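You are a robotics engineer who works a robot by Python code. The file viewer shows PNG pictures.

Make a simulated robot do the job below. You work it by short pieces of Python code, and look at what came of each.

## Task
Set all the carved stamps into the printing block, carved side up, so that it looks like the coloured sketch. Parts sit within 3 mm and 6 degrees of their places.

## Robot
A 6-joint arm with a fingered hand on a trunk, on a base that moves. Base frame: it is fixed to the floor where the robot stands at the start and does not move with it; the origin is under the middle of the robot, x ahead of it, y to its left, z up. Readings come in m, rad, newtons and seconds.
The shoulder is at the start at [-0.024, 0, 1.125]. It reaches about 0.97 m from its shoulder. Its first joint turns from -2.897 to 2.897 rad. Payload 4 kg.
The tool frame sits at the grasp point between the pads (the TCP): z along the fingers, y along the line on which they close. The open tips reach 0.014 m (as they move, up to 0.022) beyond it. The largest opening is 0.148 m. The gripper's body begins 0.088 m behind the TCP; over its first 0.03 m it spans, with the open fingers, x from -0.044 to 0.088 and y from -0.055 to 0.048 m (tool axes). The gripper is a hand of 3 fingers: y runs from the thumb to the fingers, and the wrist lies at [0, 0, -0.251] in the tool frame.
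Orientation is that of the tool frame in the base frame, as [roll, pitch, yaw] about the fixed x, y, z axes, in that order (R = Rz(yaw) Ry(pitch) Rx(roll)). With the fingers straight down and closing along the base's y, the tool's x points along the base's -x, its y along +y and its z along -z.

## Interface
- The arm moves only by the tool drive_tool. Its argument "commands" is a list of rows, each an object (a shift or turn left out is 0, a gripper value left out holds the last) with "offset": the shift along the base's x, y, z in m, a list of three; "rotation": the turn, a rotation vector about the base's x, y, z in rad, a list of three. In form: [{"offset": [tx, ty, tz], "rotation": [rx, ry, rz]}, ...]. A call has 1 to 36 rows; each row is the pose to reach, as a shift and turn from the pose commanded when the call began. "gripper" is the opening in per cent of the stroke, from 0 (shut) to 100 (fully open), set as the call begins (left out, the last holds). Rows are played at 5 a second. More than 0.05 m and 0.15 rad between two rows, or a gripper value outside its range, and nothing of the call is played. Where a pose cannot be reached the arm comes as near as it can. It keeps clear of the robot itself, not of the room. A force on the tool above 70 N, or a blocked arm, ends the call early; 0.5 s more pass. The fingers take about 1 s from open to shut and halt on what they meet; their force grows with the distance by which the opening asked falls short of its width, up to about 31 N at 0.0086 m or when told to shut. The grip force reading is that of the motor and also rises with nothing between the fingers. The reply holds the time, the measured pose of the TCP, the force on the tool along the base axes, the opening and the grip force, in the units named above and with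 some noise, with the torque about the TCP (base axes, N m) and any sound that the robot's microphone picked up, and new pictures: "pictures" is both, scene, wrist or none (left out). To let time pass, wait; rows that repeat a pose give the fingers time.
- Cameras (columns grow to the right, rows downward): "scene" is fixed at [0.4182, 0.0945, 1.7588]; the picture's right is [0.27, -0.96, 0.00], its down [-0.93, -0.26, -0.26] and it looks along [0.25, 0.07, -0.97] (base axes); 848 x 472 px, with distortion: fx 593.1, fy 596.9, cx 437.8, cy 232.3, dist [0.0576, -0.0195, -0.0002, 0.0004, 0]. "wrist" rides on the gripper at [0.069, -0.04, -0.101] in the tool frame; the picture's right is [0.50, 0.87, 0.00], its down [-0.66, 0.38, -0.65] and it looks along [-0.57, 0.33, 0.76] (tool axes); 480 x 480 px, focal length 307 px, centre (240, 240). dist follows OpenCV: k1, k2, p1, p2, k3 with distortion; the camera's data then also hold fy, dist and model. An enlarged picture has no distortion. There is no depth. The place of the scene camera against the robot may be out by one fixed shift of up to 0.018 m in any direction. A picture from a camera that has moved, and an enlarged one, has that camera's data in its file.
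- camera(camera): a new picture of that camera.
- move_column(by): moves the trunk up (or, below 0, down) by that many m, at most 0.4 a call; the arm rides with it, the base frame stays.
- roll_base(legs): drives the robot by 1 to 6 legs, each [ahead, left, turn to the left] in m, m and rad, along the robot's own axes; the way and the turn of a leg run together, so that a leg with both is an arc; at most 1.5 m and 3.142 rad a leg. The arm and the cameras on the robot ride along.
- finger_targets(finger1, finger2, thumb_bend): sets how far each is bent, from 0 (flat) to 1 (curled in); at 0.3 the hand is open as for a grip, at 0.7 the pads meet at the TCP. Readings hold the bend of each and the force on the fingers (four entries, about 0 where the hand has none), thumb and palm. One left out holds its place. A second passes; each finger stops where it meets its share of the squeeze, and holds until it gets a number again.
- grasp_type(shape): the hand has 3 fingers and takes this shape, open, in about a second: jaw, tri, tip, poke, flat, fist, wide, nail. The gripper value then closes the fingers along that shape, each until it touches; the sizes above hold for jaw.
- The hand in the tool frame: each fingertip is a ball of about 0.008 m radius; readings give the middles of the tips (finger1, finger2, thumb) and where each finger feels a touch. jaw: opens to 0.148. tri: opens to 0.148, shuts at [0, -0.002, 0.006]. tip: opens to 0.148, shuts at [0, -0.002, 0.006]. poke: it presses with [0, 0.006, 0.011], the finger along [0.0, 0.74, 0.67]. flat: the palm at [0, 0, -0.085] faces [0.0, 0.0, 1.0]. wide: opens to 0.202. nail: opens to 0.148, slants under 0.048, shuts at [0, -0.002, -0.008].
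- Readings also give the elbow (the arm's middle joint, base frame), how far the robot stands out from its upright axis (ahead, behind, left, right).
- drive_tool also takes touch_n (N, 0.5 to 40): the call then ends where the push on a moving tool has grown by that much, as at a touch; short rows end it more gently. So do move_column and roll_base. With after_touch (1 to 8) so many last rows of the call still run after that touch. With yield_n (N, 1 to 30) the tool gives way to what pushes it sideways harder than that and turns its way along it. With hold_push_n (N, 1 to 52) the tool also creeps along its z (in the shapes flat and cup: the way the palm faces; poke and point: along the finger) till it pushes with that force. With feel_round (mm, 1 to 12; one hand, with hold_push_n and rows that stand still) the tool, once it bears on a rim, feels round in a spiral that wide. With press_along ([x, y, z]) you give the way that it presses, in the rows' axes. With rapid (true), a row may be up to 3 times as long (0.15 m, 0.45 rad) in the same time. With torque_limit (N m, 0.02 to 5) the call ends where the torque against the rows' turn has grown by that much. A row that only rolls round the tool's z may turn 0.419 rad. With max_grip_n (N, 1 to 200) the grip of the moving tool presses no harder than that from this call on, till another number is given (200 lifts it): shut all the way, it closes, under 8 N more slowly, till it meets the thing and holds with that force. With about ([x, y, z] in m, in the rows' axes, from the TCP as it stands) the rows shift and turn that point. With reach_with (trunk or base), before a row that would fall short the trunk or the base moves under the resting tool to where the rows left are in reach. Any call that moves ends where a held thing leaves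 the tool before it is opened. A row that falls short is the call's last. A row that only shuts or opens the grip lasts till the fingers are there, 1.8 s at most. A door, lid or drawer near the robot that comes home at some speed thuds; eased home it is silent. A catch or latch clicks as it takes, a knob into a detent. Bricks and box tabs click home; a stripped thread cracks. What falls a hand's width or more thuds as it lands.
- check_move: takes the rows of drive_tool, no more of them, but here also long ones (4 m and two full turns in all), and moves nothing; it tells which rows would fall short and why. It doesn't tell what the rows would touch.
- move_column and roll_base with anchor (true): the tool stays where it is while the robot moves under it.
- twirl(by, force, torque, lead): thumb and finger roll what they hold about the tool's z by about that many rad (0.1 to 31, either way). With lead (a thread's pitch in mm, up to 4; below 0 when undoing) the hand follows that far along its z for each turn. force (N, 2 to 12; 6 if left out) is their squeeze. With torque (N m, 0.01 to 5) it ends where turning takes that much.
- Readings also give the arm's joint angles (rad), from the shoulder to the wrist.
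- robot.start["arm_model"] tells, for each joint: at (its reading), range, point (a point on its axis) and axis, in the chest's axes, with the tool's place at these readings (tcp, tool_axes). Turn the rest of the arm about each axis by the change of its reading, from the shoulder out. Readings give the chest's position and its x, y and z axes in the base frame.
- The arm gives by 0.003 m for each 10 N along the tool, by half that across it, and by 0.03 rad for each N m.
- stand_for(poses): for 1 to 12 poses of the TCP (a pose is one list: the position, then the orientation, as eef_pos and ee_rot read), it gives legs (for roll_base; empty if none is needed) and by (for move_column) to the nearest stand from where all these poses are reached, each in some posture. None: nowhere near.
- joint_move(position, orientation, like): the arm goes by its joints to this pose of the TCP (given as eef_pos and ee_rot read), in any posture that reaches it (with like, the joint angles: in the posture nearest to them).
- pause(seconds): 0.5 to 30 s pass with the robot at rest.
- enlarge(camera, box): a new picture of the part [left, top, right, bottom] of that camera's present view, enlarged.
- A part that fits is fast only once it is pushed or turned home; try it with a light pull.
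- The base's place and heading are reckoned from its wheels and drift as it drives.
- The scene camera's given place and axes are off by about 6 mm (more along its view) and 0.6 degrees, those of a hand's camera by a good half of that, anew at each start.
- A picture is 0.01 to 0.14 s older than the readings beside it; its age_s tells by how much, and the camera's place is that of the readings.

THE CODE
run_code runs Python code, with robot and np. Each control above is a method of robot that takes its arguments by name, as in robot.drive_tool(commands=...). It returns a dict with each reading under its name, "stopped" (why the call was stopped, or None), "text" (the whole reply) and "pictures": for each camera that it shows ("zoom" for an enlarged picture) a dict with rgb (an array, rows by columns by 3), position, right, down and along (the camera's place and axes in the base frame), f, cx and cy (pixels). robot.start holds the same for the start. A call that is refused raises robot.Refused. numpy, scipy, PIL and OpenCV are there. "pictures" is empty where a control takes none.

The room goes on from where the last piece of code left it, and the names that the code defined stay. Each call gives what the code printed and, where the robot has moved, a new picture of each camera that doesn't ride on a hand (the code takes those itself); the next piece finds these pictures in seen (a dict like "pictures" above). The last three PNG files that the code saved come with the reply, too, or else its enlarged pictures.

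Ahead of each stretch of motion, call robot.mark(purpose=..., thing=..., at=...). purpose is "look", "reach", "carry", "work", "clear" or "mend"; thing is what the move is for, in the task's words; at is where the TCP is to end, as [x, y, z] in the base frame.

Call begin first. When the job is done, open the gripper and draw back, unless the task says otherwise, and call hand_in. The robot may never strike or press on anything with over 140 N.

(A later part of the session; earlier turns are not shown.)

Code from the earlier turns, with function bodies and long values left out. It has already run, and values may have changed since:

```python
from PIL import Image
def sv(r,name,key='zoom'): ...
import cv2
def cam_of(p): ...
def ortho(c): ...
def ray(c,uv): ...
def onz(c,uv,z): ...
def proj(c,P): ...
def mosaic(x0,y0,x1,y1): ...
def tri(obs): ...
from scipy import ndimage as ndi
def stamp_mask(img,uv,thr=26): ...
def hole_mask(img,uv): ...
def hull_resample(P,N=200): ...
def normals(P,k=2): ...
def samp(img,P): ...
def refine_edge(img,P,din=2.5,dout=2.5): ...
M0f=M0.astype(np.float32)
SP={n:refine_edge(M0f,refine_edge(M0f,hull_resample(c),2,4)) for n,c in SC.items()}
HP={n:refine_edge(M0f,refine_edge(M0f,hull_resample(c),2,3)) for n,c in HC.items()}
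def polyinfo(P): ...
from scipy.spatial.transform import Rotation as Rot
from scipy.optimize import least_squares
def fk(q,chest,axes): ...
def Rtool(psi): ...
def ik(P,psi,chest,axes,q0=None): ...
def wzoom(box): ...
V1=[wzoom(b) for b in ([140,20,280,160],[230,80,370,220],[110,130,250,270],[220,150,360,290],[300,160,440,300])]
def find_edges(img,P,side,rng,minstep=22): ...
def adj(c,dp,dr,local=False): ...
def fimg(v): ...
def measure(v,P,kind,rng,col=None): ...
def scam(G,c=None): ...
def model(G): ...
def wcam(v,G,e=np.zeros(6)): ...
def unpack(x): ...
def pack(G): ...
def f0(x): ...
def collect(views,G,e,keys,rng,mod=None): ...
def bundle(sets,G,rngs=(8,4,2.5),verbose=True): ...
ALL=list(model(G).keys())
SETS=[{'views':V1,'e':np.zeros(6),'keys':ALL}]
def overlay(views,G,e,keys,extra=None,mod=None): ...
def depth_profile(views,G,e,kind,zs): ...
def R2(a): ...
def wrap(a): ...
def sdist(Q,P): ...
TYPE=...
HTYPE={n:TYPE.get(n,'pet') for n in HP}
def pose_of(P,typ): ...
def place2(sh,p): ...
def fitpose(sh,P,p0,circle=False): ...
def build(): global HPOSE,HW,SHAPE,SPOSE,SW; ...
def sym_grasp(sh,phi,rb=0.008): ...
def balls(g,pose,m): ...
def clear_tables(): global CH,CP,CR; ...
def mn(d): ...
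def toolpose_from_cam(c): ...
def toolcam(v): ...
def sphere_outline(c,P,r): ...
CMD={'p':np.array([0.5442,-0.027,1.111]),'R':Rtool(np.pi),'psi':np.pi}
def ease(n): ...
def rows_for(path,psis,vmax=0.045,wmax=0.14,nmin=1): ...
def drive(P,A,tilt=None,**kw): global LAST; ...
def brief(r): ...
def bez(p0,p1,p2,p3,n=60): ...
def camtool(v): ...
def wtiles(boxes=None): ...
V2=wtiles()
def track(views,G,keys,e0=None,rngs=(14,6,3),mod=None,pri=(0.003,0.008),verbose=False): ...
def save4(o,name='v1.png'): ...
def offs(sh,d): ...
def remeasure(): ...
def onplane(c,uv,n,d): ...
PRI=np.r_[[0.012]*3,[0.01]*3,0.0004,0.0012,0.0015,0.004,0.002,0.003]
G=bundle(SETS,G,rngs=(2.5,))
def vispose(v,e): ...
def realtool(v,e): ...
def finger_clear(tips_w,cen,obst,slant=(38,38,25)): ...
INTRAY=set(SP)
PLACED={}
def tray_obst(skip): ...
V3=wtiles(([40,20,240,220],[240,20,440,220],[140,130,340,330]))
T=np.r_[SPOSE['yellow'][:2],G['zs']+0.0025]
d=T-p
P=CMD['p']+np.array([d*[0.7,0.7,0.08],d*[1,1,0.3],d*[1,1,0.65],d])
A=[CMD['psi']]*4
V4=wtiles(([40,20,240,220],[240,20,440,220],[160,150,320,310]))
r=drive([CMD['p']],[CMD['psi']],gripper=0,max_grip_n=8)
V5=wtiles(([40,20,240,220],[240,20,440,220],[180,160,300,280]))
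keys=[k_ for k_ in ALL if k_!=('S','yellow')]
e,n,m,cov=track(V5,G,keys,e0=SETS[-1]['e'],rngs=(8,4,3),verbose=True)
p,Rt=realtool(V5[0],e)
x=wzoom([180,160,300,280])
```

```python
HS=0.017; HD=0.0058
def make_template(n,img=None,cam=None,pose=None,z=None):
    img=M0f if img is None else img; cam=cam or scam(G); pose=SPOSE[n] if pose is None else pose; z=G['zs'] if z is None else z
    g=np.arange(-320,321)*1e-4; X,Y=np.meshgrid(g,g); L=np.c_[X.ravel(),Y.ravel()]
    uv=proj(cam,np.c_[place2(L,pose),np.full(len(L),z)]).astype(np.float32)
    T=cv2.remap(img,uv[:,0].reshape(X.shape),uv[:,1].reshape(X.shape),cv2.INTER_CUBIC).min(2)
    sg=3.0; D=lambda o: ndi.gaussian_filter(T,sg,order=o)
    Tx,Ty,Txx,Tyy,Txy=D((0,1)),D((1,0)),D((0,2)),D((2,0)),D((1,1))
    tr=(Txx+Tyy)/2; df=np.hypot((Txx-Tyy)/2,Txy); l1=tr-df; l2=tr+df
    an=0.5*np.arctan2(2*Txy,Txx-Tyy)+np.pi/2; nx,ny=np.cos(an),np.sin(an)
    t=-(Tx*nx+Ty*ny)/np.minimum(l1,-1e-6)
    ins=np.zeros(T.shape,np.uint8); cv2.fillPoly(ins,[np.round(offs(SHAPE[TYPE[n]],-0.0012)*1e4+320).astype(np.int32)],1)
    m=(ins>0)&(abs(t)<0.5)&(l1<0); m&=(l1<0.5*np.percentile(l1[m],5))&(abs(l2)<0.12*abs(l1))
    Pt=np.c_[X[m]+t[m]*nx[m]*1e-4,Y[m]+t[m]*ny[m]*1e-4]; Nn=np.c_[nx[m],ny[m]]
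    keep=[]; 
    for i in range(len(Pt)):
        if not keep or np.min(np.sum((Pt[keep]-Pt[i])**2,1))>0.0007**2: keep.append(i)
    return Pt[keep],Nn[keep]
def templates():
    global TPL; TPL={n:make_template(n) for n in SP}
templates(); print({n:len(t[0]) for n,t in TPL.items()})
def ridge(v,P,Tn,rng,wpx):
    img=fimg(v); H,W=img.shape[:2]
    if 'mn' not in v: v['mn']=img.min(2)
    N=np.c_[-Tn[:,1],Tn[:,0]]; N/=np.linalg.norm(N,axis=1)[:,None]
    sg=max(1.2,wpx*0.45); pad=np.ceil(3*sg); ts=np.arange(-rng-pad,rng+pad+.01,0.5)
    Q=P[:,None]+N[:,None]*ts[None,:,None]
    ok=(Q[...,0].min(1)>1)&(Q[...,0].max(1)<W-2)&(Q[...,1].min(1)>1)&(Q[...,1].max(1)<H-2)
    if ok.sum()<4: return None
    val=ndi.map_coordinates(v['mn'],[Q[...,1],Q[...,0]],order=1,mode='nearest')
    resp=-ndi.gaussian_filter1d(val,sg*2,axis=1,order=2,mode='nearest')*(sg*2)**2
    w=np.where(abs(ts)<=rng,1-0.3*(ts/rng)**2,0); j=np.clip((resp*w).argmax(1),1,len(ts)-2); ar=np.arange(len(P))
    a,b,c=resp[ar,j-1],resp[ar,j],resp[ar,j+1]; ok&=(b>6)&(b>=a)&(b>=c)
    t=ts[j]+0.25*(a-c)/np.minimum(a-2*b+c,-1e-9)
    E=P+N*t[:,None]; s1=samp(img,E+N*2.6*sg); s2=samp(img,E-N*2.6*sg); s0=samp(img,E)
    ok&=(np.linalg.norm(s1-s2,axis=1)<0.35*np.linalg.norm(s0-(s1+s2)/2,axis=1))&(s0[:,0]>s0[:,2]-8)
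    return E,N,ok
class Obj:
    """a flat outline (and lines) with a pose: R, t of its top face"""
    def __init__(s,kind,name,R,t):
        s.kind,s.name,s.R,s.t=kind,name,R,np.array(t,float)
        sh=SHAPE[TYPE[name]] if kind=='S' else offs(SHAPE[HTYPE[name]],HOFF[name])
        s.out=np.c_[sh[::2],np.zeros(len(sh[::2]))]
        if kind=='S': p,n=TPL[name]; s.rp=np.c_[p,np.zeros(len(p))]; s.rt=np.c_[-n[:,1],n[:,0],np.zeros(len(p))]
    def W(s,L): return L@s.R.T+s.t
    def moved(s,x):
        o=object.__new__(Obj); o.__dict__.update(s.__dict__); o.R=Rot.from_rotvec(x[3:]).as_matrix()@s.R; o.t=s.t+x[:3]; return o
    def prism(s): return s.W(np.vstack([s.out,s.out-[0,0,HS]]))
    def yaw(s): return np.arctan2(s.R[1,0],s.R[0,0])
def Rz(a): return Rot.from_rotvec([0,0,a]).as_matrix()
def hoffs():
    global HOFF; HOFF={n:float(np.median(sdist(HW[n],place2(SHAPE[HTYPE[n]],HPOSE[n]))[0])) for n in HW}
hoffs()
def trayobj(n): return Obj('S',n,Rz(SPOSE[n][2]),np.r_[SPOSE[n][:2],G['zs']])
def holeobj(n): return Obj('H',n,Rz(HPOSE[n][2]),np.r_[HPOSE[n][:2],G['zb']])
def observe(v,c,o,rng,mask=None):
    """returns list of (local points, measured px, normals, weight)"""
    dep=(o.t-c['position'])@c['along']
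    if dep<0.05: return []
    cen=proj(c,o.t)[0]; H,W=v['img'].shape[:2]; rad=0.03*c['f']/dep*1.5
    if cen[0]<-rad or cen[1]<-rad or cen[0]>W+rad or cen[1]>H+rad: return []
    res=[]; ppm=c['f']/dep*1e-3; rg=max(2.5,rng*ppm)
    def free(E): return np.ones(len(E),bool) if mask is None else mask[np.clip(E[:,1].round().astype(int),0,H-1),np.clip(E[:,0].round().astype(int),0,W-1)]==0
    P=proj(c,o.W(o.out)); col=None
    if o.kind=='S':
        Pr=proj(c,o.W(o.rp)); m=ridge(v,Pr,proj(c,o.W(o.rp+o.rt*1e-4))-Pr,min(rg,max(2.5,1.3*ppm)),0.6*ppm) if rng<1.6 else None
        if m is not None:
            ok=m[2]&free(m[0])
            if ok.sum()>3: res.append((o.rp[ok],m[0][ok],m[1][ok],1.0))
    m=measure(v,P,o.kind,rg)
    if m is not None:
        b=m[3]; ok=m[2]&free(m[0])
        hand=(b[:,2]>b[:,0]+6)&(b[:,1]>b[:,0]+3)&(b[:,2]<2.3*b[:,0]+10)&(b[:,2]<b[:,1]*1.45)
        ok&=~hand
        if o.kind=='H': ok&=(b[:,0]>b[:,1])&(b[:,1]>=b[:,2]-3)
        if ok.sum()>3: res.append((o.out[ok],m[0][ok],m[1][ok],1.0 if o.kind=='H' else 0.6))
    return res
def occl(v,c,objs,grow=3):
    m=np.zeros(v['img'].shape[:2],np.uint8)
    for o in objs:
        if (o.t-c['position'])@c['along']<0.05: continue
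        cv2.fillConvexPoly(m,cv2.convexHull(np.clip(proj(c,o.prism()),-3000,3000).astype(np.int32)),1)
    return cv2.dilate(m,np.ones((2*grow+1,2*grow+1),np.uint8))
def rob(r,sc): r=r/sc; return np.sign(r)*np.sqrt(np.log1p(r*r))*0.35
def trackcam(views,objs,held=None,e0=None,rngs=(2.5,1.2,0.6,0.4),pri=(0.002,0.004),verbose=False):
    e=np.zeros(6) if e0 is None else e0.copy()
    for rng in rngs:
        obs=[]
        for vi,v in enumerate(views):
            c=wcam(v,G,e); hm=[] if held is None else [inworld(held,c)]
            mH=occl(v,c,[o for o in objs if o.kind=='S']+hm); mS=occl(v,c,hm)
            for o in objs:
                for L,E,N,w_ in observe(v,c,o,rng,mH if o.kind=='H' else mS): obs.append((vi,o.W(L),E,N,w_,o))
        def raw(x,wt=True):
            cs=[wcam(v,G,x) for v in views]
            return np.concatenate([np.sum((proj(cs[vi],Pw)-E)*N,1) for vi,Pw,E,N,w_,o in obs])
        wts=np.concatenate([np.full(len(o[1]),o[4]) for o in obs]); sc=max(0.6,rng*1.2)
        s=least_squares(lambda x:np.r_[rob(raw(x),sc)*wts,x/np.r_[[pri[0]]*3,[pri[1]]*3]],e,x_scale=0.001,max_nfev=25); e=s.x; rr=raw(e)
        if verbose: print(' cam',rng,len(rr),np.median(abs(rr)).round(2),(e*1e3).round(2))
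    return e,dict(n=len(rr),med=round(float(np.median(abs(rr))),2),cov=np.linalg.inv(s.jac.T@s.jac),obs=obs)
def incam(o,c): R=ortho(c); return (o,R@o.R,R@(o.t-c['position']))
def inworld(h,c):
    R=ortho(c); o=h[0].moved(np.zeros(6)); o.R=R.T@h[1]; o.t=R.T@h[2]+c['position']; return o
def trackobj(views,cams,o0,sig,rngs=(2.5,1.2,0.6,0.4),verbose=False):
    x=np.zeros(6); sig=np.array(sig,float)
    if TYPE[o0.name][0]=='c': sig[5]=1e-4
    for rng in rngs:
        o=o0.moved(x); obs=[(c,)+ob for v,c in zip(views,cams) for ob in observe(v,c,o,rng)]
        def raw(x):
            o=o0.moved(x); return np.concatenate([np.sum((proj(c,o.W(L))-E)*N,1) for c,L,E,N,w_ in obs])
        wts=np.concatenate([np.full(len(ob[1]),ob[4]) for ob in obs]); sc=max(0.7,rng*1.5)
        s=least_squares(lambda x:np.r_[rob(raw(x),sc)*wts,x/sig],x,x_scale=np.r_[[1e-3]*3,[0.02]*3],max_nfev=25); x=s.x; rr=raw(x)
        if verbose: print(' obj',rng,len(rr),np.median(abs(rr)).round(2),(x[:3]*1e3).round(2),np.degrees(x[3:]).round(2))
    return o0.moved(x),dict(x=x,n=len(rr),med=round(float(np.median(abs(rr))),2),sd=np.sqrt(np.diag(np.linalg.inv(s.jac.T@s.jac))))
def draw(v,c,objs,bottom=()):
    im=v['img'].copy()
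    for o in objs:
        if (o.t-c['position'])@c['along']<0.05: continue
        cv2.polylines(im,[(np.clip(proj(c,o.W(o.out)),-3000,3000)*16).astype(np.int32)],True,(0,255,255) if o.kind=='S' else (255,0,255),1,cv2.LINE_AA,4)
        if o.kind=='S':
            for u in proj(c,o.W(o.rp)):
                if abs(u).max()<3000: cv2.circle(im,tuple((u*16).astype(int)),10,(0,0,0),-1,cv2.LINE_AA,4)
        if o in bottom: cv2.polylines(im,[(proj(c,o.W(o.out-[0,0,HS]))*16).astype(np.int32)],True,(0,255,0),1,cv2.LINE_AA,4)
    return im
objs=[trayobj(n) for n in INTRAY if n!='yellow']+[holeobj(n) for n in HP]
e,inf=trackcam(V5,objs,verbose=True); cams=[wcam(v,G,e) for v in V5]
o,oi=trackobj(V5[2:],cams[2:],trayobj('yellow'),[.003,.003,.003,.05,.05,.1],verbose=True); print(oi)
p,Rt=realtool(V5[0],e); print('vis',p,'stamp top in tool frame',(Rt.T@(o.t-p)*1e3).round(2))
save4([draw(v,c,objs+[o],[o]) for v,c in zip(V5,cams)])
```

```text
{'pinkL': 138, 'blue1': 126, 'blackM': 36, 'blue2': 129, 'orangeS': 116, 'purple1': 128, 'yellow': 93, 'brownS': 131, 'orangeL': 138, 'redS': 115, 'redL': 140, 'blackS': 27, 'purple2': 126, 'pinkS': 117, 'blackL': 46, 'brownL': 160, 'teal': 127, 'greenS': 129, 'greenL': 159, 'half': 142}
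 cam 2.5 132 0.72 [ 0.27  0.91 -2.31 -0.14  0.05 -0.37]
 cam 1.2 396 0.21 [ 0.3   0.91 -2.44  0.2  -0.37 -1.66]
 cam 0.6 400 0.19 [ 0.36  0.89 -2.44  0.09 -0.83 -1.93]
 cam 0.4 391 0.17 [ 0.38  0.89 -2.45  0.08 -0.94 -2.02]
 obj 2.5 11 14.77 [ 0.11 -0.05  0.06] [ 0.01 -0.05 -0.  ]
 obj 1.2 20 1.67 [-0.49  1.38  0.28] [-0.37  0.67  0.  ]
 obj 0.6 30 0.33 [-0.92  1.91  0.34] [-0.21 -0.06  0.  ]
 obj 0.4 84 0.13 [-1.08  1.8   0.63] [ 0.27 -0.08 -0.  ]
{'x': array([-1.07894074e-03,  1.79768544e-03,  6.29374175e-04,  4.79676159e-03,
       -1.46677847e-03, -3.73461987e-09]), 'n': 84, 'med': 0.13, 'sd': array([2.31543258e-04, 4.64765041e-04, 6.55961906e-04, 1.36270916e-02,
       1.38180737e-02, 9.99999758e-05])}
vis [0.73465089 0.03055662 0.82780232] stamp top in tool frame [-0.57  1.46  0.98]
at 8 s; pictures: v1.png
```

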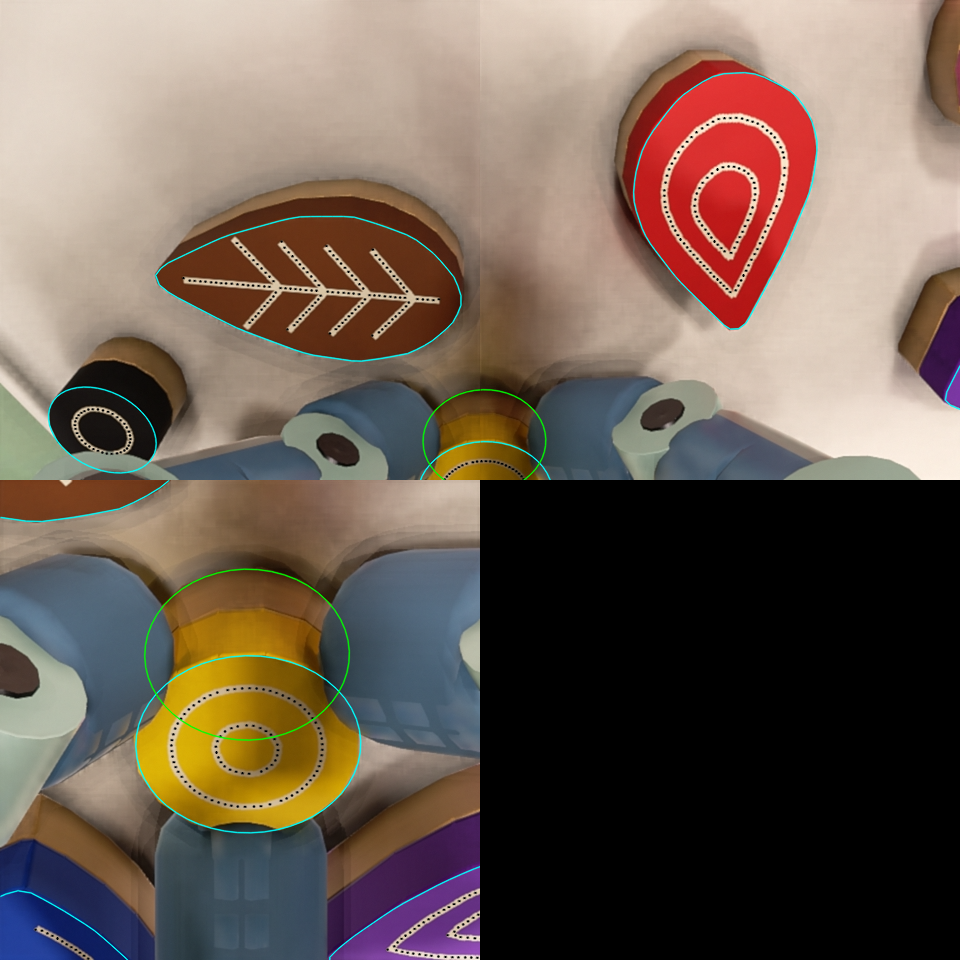

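```python
SETS[-1]={'views':V5,'e':e,'keys':keys}
import inspect
def bundle(sets,G,rngs=(2.5,),verbose=True):
    for rng in rngs:
        obs=[collect(S_['views'],G,S_['e'],S_['keys'],rng) for S_ in sets]
        def f(x,split=False):
            g=unpack(x[:14]); mod=model(g); r=[]; pr=[x[:12]/PRI]
            for i,S_ in enumerate(sets):
                e=x[14+6*i:20+6*i]; cs=[wcam(v,g,e) for v in S_['views']]
                rr=np.concatenate([np.sum((proj(cs[vi],mod[key][ok])-E)*N,1) for vi,key,ok,E,N in obs[i]]); r.append(rr)
                pr.append(e/np.r_[[0.0008]*3,[0.0015]*3])
            if split: return r
            return np.r_[rob(np.concatenate(r),0.5),np.concatenate(pr)]
        x0=np.r_[pack(G),np.concatenate([S_['e'] for S_ in sets])]
        s=least_squares(f,x0,x_scale=0.001,max_nfev=40); G=unpack(s.x[:14])
        for i,S_ in enumerate(sets): S_['e']=s.x[14+6*i:20+6*i]
        if verbose: print(rng,[(len(r),round(float(np.median(abs(r))),2)) for r in f(s.x,True)])
    sd=np.sqrt(np.diag(np.linalg.inv(s.jac.T@s.jac)))
    np.set_printoptions(suppress=True,linewidth=170)
    if verbose: print('G',(pack(G)*1000).round(1),'\nsd',(sd[:14]*1000).round(1),'\ne',[(S_['e']*1000).round(1) for S_ in sets])
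    return G
G=bundle(SETS,G,rngs=(3,2.5)); build(); hoffs(); templates()
objs=[trayobj(n) for n in INTRAY if n!='yellow']+[holeobj(n) for n in HP]
e,inf=trackcam(V5,objs,e0=SETS[-1]['e']); cams=[wcam(v,G,e) for v in V5]; p,Rt=realtool(V5[0],e)
o0=trayobj('yellow'); o0.t[:2]=(p+Rt@[-0.0009,0.0016,0.002])[:2]
o,oi=trackobj(V5[2:],cams[2:],o0,[.003,.003,.0002,.004,.004,.1],rngs=(1.2,.6,.4),verbose=True)
print('vis',p,'vis-cmd',p-CMD['p'],'top in tool',(Rt.T@(o.t-p)*1e3).round(2),{t:round(float(np.linalg.norm(SHAPE[t][0])*2e3),2) for t in SHAPE if t[0]=='c'})
HELD=incam(o,cams[0]); DELTA=p-CMD['p']
def arc(p0,p1,up0,up1):
    """straight up, over, straight down"""
    zt=max(p0[2]+up0,p1[2]+up1); d=p1-p0; dh=np.r_[d[:2],0]
    a=p0+[0,0,up0*0.55]; b=p1+[0,0,up1*0.5]; top=max(a[2],b[2])
    mid=bez(a,np.r_[a[:2],top+0.032],np.r_[b[:2],top+0.032],b,80)
    return np.vstack([p0,mid,p1])
def carry_rows(p1,psi1,up0=0.034,up1=0.028,settle=0.0012):
    path=arc(CMD['p'],p1,up0,up1)
    s=np.r_[0,np.cumsum(np.linalg.norm(np.diff(path[:,:2],axis=0),axis=1))]; s/=max(s[-1],1e-9)
    ps=CMD['psi']+(psi1-CMD['psi'])*s
    P,A=rows_for(path[1:-1],ps[1:-1])
    P=np.vstack([CMD['p']+(path[1]-CMD['p'])*0.35,path[1],P,p1+(path[-2]-p1)*0.35,p1+[0,0,settle],p1]); A=np.r_[CMD['psi'],CMD['psi'],A,psi1,psi1,psi1]
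    return P,A
INTRAY.discard('yellow')
want=np.r_[HPOSE['yellow'][:2],G['zb']+HS+0.005]
p1=CMD['p']+(want-o.t)
robot.mark(purpose='carry',thing='yellow disc stamp',at=[float(x) for x in p1-[0,0,0.010]])
P,A=carry_rows(p1,CMD['psi']); print(P.round(3))
r=drive(P,A); brief(r)
HB=([20,10,240,230],[240,10,460,230],[60,230,240,410],[240,230,420,410],[170,150,310,290])
V6=wtiles(HB)
bobjs=[holeobj(n) for n in HP]
e,inf=trackcam(V6,bobjs,held=HELD,verbose=True); cams=[wcam(v,G,e) for v in V6]
o,oi=trackobj(V6[4:],cams[4:],inworld(HELD,cams[0]),[.001,.001,.0003,.01,.01,.05],rngs=(1.2,.6,.4),verbose=True)
p,Rt=realtool(V6[0],e); print('vis-cmd',(p-CMD['p']).round(4),'bottom - pocket',((o.W(np.array([0,0,-HS]))-holeobj('yellow').t)*1e3).round(2),'normal',o.R[:,2].round(4))
save4([draw(v,c,bobjs+[o],[o]) for v,c in zip(V6,cams)])
```

```text
3 [(2311, 0.24), (428, 0.25), (244, 0.28), (111, 0.57)]
2.5 [(2315, 0.25), (420, 0.23), (246, 0.27), (111, 0.52)]
G [  9.    2.7   0.1   5.3  -7.9   3.7   0.   -0.4  -0.6  -1.6   1.3   1.5 824.  820.3] 
sd [2.2 1.8 2.6 1.8 2.1 2.3 0.4 1.1 1.4 1.1 1.5 1.9 1.5 1.5] 
e [array([ 0.4,  0.2, -0.2, -0.7,  1.1, -0.1]), array([-0.4, -0.8,  1.2,  0.4,  0.2, -0.1]), array([ 0.2,  0.3, -0.1, -0.2, -0.4,  1. ]), array([-0.1,  0.2, -1. ,  0.3, -0.2, -0.5])]
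 obj 1.2 98 0.45 [0.11 0.14 0.03] [ 0.02 -0.01  0.  ]
 obj 0.6 90 0.42 [0.09 0.1  0.08] [ 0.07 -0.04  0.  ]
 obj 0.4 88 0.35 [0.08 0.08 0.11] [ 0.09 -0.03  0.  ]
vis [0.73515697 0.03076007 0.82612153] vis-cmd [-0.00064835  0.00091545  0.00055677] top in tool [-1.01  1.62  2.05] {'c13': 12.95, 'c22': 21.89, 'c24': 23.96, 'c17': 16.9}
[[0.736 0.03  0.832]
 [0.736 0.03  0.844]
 [0.734 0.044 0.859]
 [0.731 0.071 0.867]
 [0.726 0.105 0.873]
 [0.721 0.145 0.877]
 [0.716 0.187 0.879]
 [0.71  0.231 0.88 ]
 [0.705 0.274 0.88 ]
 [0.7   0.314 0.878]
 [0.696 0.348 0.874]
 [0.692 0.376 0.869]
 [0.69  0.393 0.858]
 [0.69  0.393 0.849]
 [0.69  0.393 0.845]
 [0.69  0.393 0.844]]
stop: None | cmd [0.6899 0.3929 0.8438] 213.0 | eef [0.6899, 0.3929, 0.8433] [3.138, -0.002, -2.562] F [0.3, -0.5, 0.5] w 0.0217 grip 7.9 [6.7, 6.2, 0.1, 0.0, 7.1, 0.0] bend [0.65, 0.65, 0.64] tips [[0.0158, 0.0079, 0.0054], [-0.0152, 0.0089, 0.0058], [-0.0008, -0.0183, 0.0061]] t 11.6
 cam 2.5 219 0.52 [-1.51 -0.53 -2.75  0.49 -0.51  0.08]
 cam 1.2 226 0.26 [-1.55 -0.45 -3.2   0.85 -1.    0.04]
 cam 0.6 232 0.25 [-1.5  -0.44 -3.25  0.9  -1.34  0.03]
 cam 0.4 230 0.25 [-1.49 -0.45 -3.25  0.84 -1.37  0.05]
 obj 1.2 112 0.46 [ 0.05 -0.2   0.05] [ 0.15 -0.06  0.  ]
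 obj 0.6 100 0.34 [ 0.03 -0.25  0.12] [ 0.31 -0.12  0.  ]
 obj 0.4 103 0.29 [ 0.02 -0.28  0.16] [ 0.42 -0.16  0.  ]
vis-cmd [ 0.0007 -0.0021  0.0016] bottom - pocket [ 1.44 -3.18  6.22] normal [-0.0044 -0.0066  1.    ]
at 12 s; pictures: scene, v1.png
```

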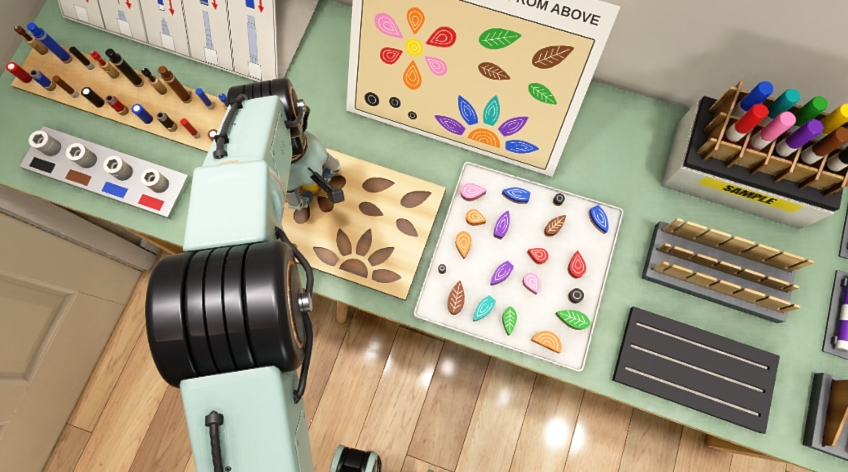

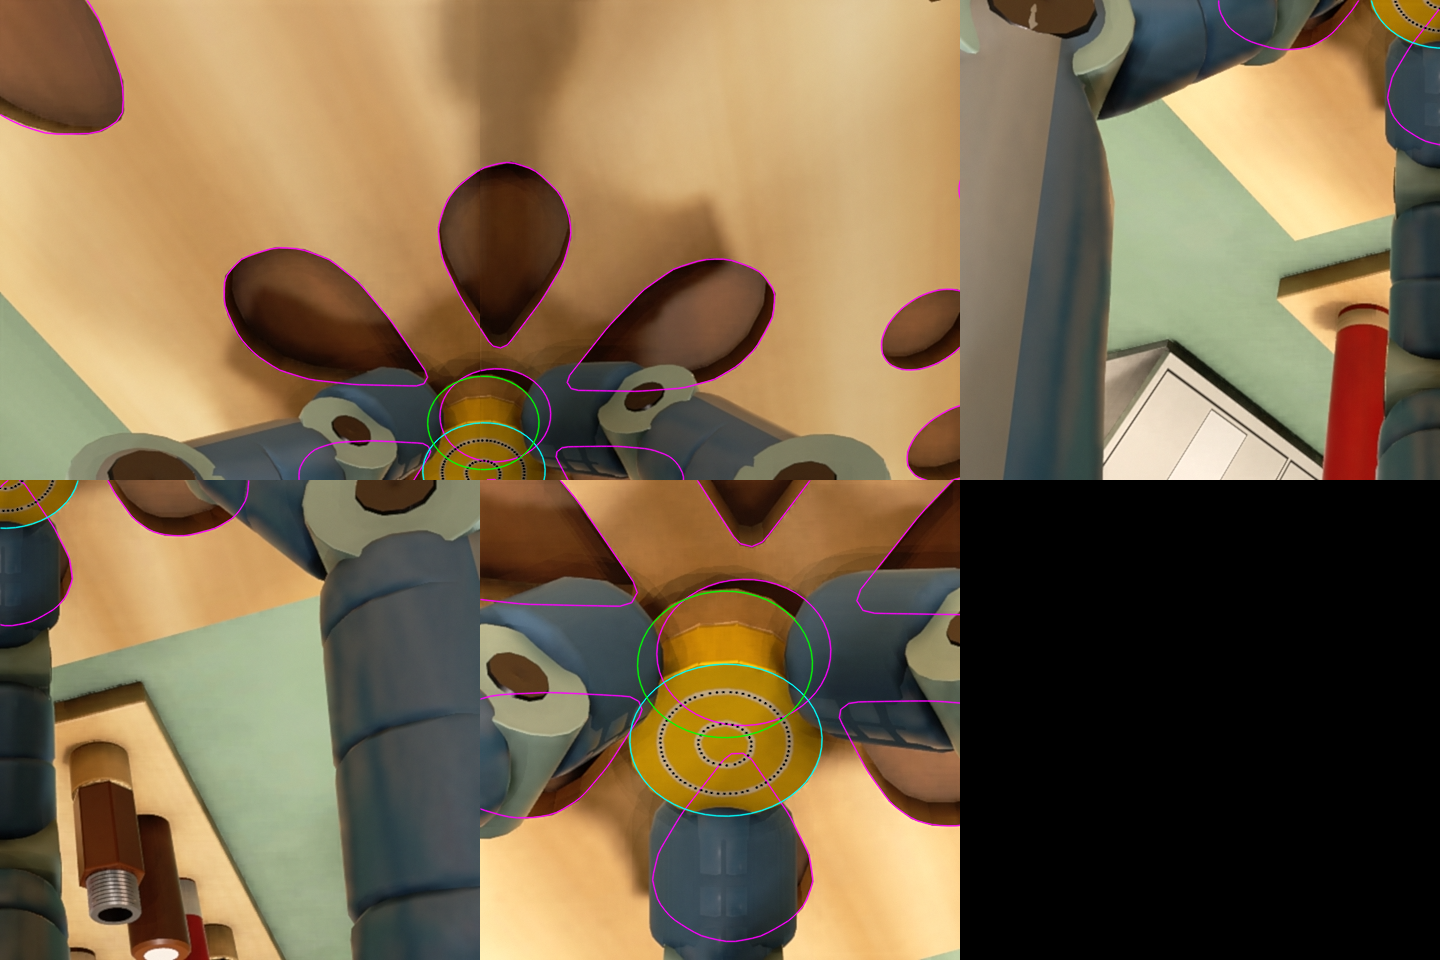

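```python
for lab,V,names in (('V2',V2,['yellow','brownS','redS','blackM','purple2']),('V3',V3,['yellow','brownS','redS','blackM']),('V4',V4,['yellow','brownS','redS']),('V5',V5,['brownS','redS','blackM'])):
    ob=[trayobj(n) for n in SP if not(lab=='V5' and n=='yellow')]
    e_,inf_=trackcam(V,ob); cs=[wcam(v,G,e_) for v in V]; print(lab,inf_['n'],inf_['med'],(e_*1e3).round(2))
    for n in names:
        o_,oi_=trackobj(V,cs,trayobj(n),[.003,.003,.003,.003,.003,.1],rngs=(.8,.4)); print('   ',n,(oi_['x'][:3]*1e3).round(2),np.degrees(oi_['x'][3:]).round(2),oi_['n'],oi_['med'],(oi_['sd'][2]*1e3).round(2))
Z=[wzoom([200,185,285,270])]
cz=[wcam(v,G,e) for v in Z]
for sig in ([.003,.003,.003,.05,.05,.1],[.003,.003,.003,.005,.005,.1]):
    o2,oi=trackobj(Z+V6[4:],cz+cams[4:],o,sig,rngs=(.6,.4,.3),verbose=False); print(oi['med'],oi['n'],'bottom - pocket',((o2.W(np.array([0,0,-HS]))-holeobj('yellow').t)*1e3).round(2),'normal',o2.R[:,2].round(4))
pz=robot.enlarge(camera='scene',box=[245,150,386,229])['pictures']['zoom']; sv_=cam_of(pz); sv_['img']=pz['rgb']
Image.fromarray(draw(sv_,scam(G,sv_),bobjs+[o2],[o2])).save('v2.png')
Image.fromarray(draw(Z[0],cz[0],[o2],[o2])).resize((960,960),Image.LANCZOS).save('v1.png')
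```

```text
V2 1124 0.12 [-0.78 -1.02  1.37  0.3   1.72  0.65]
    yellow [-0.   -0.08  0.15] [ 0. -0.  0.] 110 0.08 1.16
    brownS [-0.06 -0.05  0.34] [ 0.   -0.    0.02] 146 0.14 1.04
    redS [-0.04  0.07 -0.22] [-0.   -0.    0.01] 142 0.15 0.92
    blackM [ 0.11  0.06 -0.28] [-0.  0. -0.] 64 0.14 1.81
    purple2 [ 0.01  0.02 -0.09] [-0.    0.   -0.27] 97 0.18 1.47
V3 1103 0.13 [-0.06  0.19 -0.08 -0.12  0.9   1.05]
    yellow [ 0.03 -0.01 -0.01] [-0. -0.  0.] 168 0.07 0.67
    brownS [-0.03 -0.01  0.08] [-0.    0.    0.01] 205 0.16 0.54
    redS [-0.01 -0.02  0.06] [-0.    0.    0.06] 120 0.16 0.61
    blackM [ 0.23  0.09 -0.36] [0. 0. 0.] 68 0.16 1.23
V4 643 0.12 [-0.03  0.57 -1.22 -0.6   0.03 -2.45]
    yellow [-0.05 -0.11  0.16] [0. 0. 0.] 127 0.1 0.48
    brownS [-0.04 -0.02  0.11] [-0.    0.    0.05] 185 0.15 0.46
    redS [-0.01 -0.   -0.03] [ 0.   -0.    0.17] 100 0.12 0.45
V5 387 0.18 [-0.05  0.04 -0.91 -0.4  -0.48 -2.23]
    brownS [-0.06 -0.06  0.19] [0.   0.   0.03] 169 0.19 0.47
    redS [ 0. -0. -0.] [ 0.   -0.    0.11] 112 0.15 0.42
    blackM [ 0.23  0.08 -0.32] [0. 0. 0.] 47 0.21 1.19
0.15 199 bottom - pocket [ 1.19 -3.42  6.72] normal [-0.0001 -0.0115  0.9999]
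0.17 199 bottom - pocket [ 1.23 -3.54  6.79] normal [-0.0036 -0.0075  1.    ]
at 12 s; pictures: v2.png, v1.png
```

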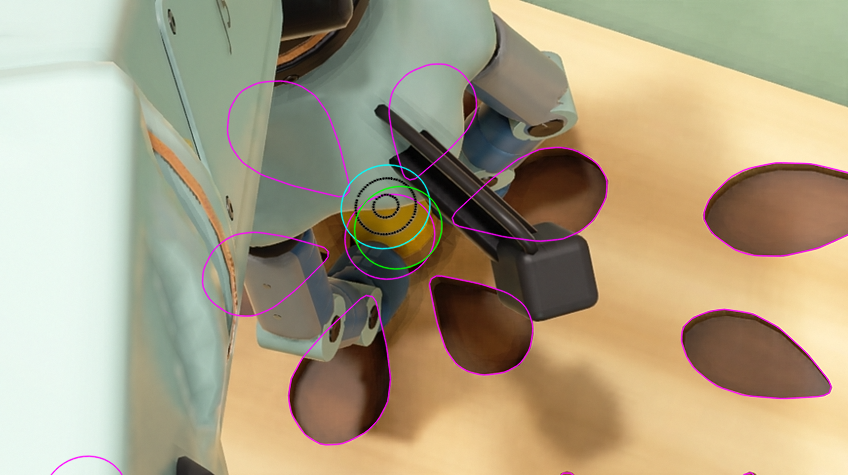

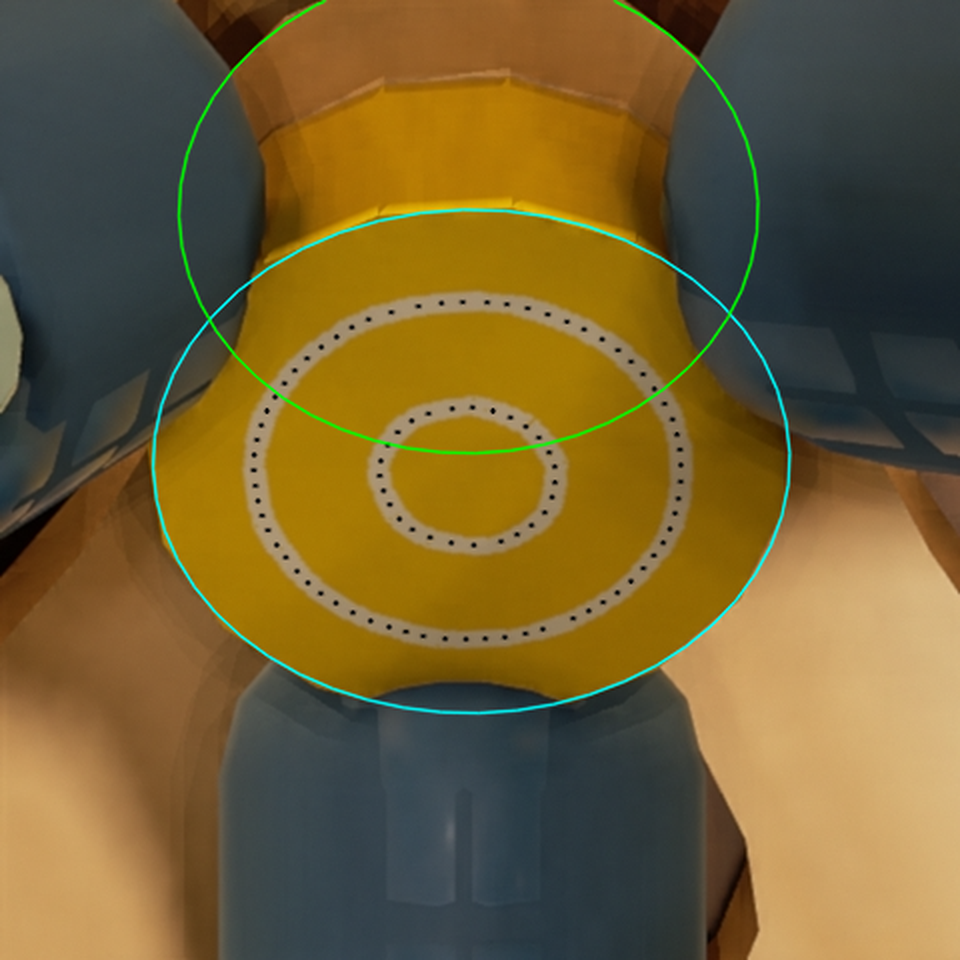

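```python
HELD=incam(o2,cz[0])
BOT=np.array([0,0,-HS])
def hover_measure(hole,boxes=None,verbose=False,e0=None,show=True):
    global HELD,VH,EH
    VH=wtiles(boxes or HB)
    ob=[holeobj(n) for n in HP if n not in PLACED]+[PLACED[n] for n in PLACED]
    e,inf=trackcam(VH,ob,held=HELD,verbose=verbose,e0=e0); cs=[wcam(v,G,e) for v in VH]
    o,oi=trackobj(VH[4:],cs[4:],inworld(HELD,cs[0]),[.003,.003,.003,.03,.03,.1],rngs=(1.2,.6,.4,.3),verbose=verbose)
    HELD=incam(o,cs[0]); EH=e
    p,Rt=realtool(VH[0],e); h=holeobj(hole); err=o.W(BOT)-h.t; dy=0 if TYPE[o.name][0]=='c' else wrap(o.yaw()-h.yaw())
    print('cam n',inf['n'],inf['med'],'obj',oi['n'],oi['med'],'moved in hand',(oi['x'][:3]*1e3).round(2),'| vis-cmd',((p-CMD['p'])*1e3).round(2),'| bottom-pocket',(err*1e3).round(2),'yaw %.2f'%np.degrees(dy),'tilt',np.degrees(o.R[:2,2]).round(2))
    if show: save4([draw(v,c,ob+[o],[o]) for v,c in zip(VH,cs)])
    return o,err,dy,p
err=o2.W(BOT)-holeobj('yellow').t
d=np.r_[-err[:2],0.0015-err[2]]
P=CMD['p']+np.array([d*[0.8,0.8,0.5],d*[1,1,0.92],d]); r=drive(P,[CMD['psi']]*3); brief(r)
o,err,dy,p=hover_measure('yellow',e0=e)
```

```text
stop: None | cmd [0.6887 0.3965 0.8385] 213.0 | eef [0.6888, 0.3952, 0.8392] [3.138, -0.002, -2.562] F [0.3, 0.4, 0.0] w 0.0217 grip 7.7 [6.7, 6.4, 0.0, 0.0, 7.1, 0.1] bend [0.65, 0.65, 0.64] tips [[0.0158, 0.0079, 0.0054], [-0.0152, 0.0089, 0.0058], [-0.0008, -0.0183, 0.0061]] t 12.4
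cam n 204 0.25 obj 109 0.11 moved in hand [ 0.03  0.02 -0.07] | vis-cmd [ 0.89 -2.55  2.44] | bottom-pocket [ 0.18 -0.39  2.25] yaw 0.00 tilt [-0.06 -0.59]
at 12 s; pictures: scene, v1.png
```

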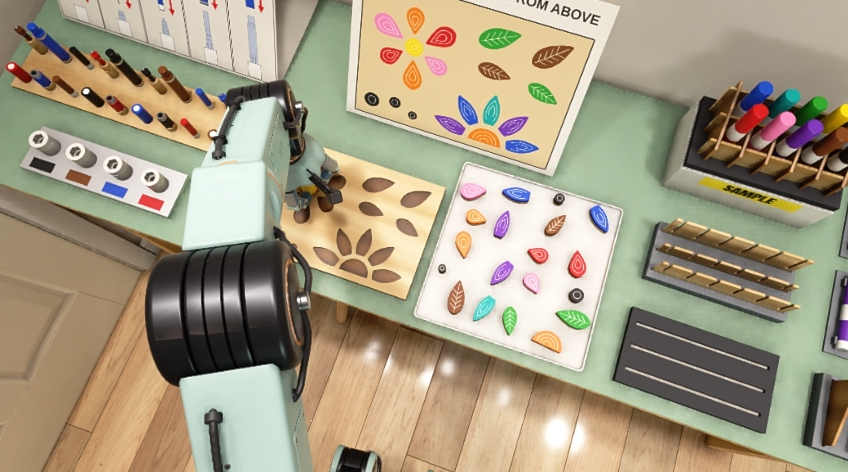

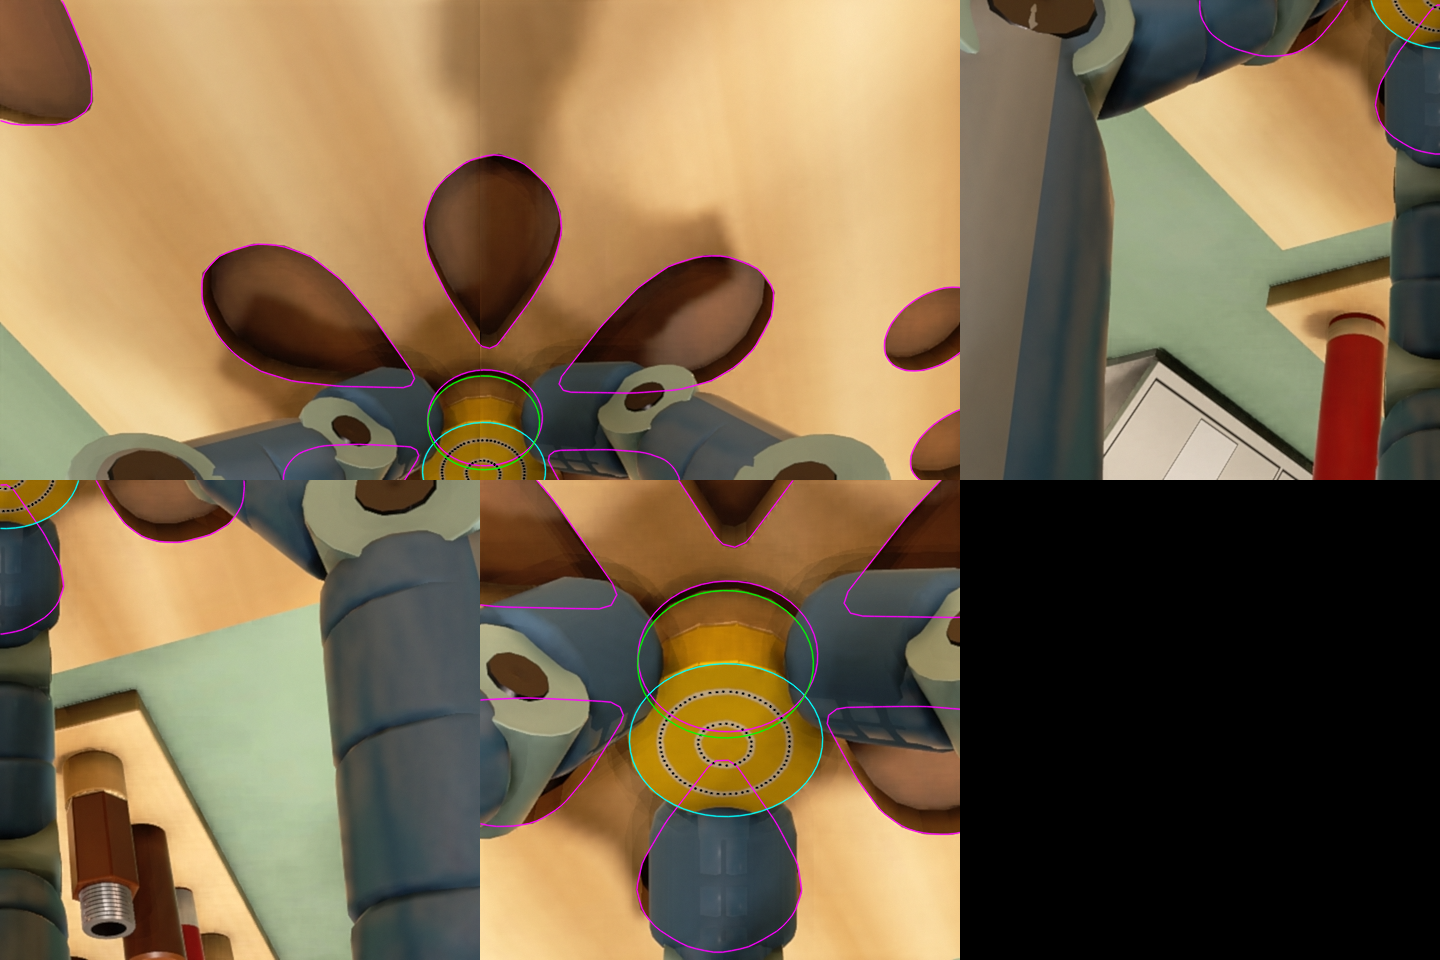

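```python
d=np.r_[-0.4*err[:2],-0.0040-(err[2]-0.0005)]
P=CMD['p']+np.array([d*[1,1,0.2],d*[1,1,0.5],d*[1,1,0.85],d]); r=drive(P,[CMD['psi']]*4,touch_n=4); brief(r); print(r['text'][:200])
o,err,dy,p=hover_measure('yellow',e0=EH)
```

```text
stop: None | cmd [0.6886 0.3966 0.8328] 213.0 | eef [0.6884, 0.3961, 0.8335] [3.138, -0.002, -2.562] F [-0.4, 0.2, -0.3] w 0.0219 grip 7.4 [6.5, 6.4, 0.1, 0.0, 7.2, 0.0] bend [0.65, 0.65, 0.64] tips [[0.0151, 0.0091, 0.0048], [-0.0154, 0.0085, 0.0053], [-0.0008, -0.0183, 0.0061]] t 13.6
time_s: 13.6
eef_pos: [0.6884, 0.3961, 0.8335]
ee_rot: [3.138, -0.002, -2.562]
contact_force: [-0.4, 0.2, -0.3]
torque: [0.01, 0.0, 0.0]
width: 0.0219
finger_force: 7.4
shape: jaw
bend: [0.65, 0.65, 0
cam n 223 0.27 obj 104 0.11 moved in hand [ 0.28  0.27 -0.11] | vis-cmd [ 0.59 -2.14  2.17] | bottom-pocket [-0.03  0.38 -3.88] yaw 0.00 tilt [ 0.31 -0.34]
at 14 s; pictures: scene, v1.png
```

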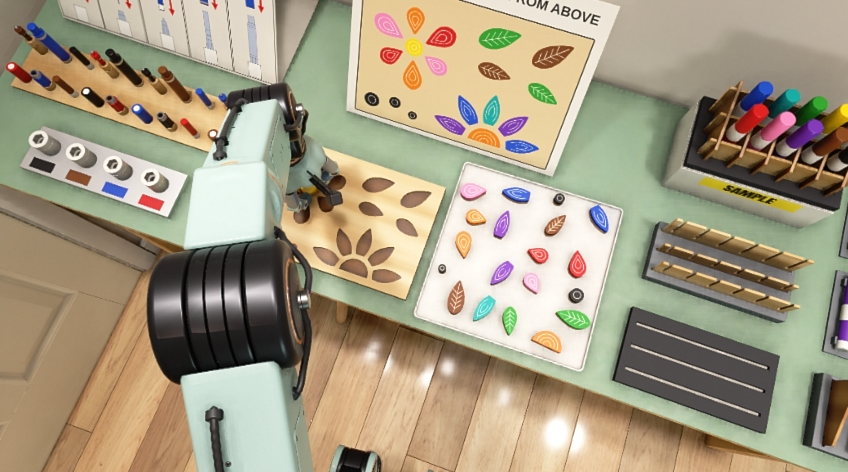

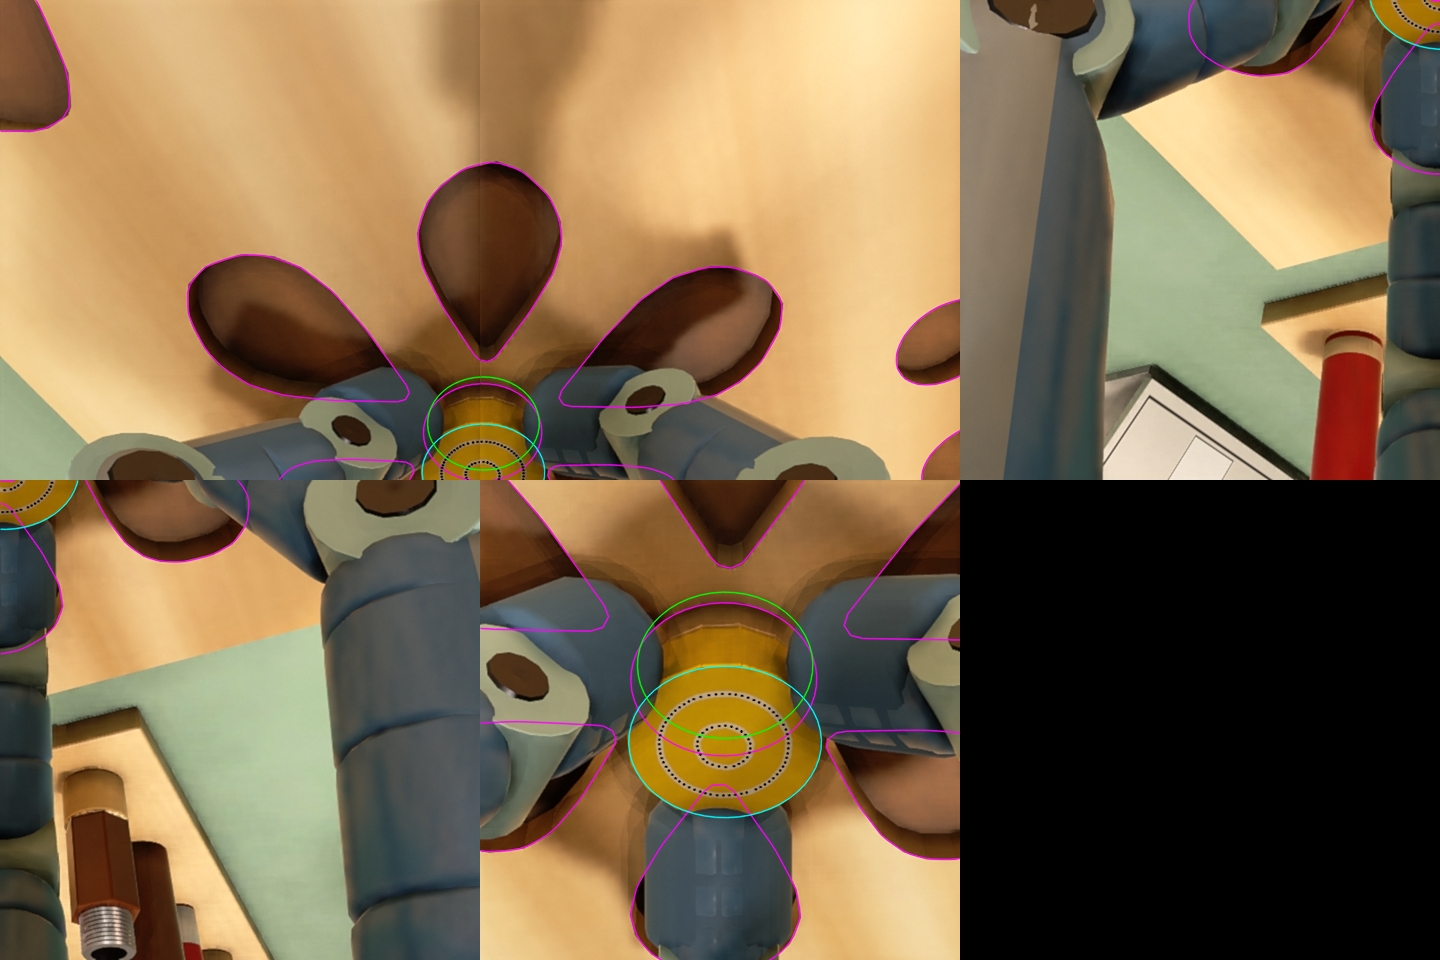

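```python
d=np.array([0,-0.0002,-0.003])
P=CMD['p']+np.array([d*0.35,d*0.7,d]); r=drive(P,[CMD['psi']]*3,touch_n=2.5); brief(r); print(r.get('touch'))
o,err,dy,p=hover_measure('yellow',e0=EH)
```

```text
stop: stopped in row 3: the force on the tool changed by as much as was asked; the commanded pose now lies on the row's line, as far along as the tool got | cmd [0.6886 0.3964 0.8298] 213.0 | eef [0.6875, 0.3948, 0.833] [3.14, -0.002, -2.562] F [-0.4, 0.5, 1.3] w 0.0224 grip 8.1 [6.5, 6.3, 0.0, 0.0, 7.7, 0.0] bend [0.65, 0.65, 0.64] tips [[0.0168, 0.0094, 0.0058], [-0.0155, 0.0087, 0.0059], [0.0, -0.017, 0.0051]] t 14.8
[[0.0111, 0.0062, 0.0045], [-0.0114, 0.0064, 0.0047], [0.001, -0.0122, 0.0067]]
cam n 214 0.28 obj 103 0.09 moved in hand [-0.44  0.02  0.38] | vis-cmd [ 0.9  -2.4   4.16] | bottom-pocket [-0.24  0.06 -4.51] yaw 0.00 tilt [ 0.57 -0.77]
at 15 s; pictures: scene, v1.png
```

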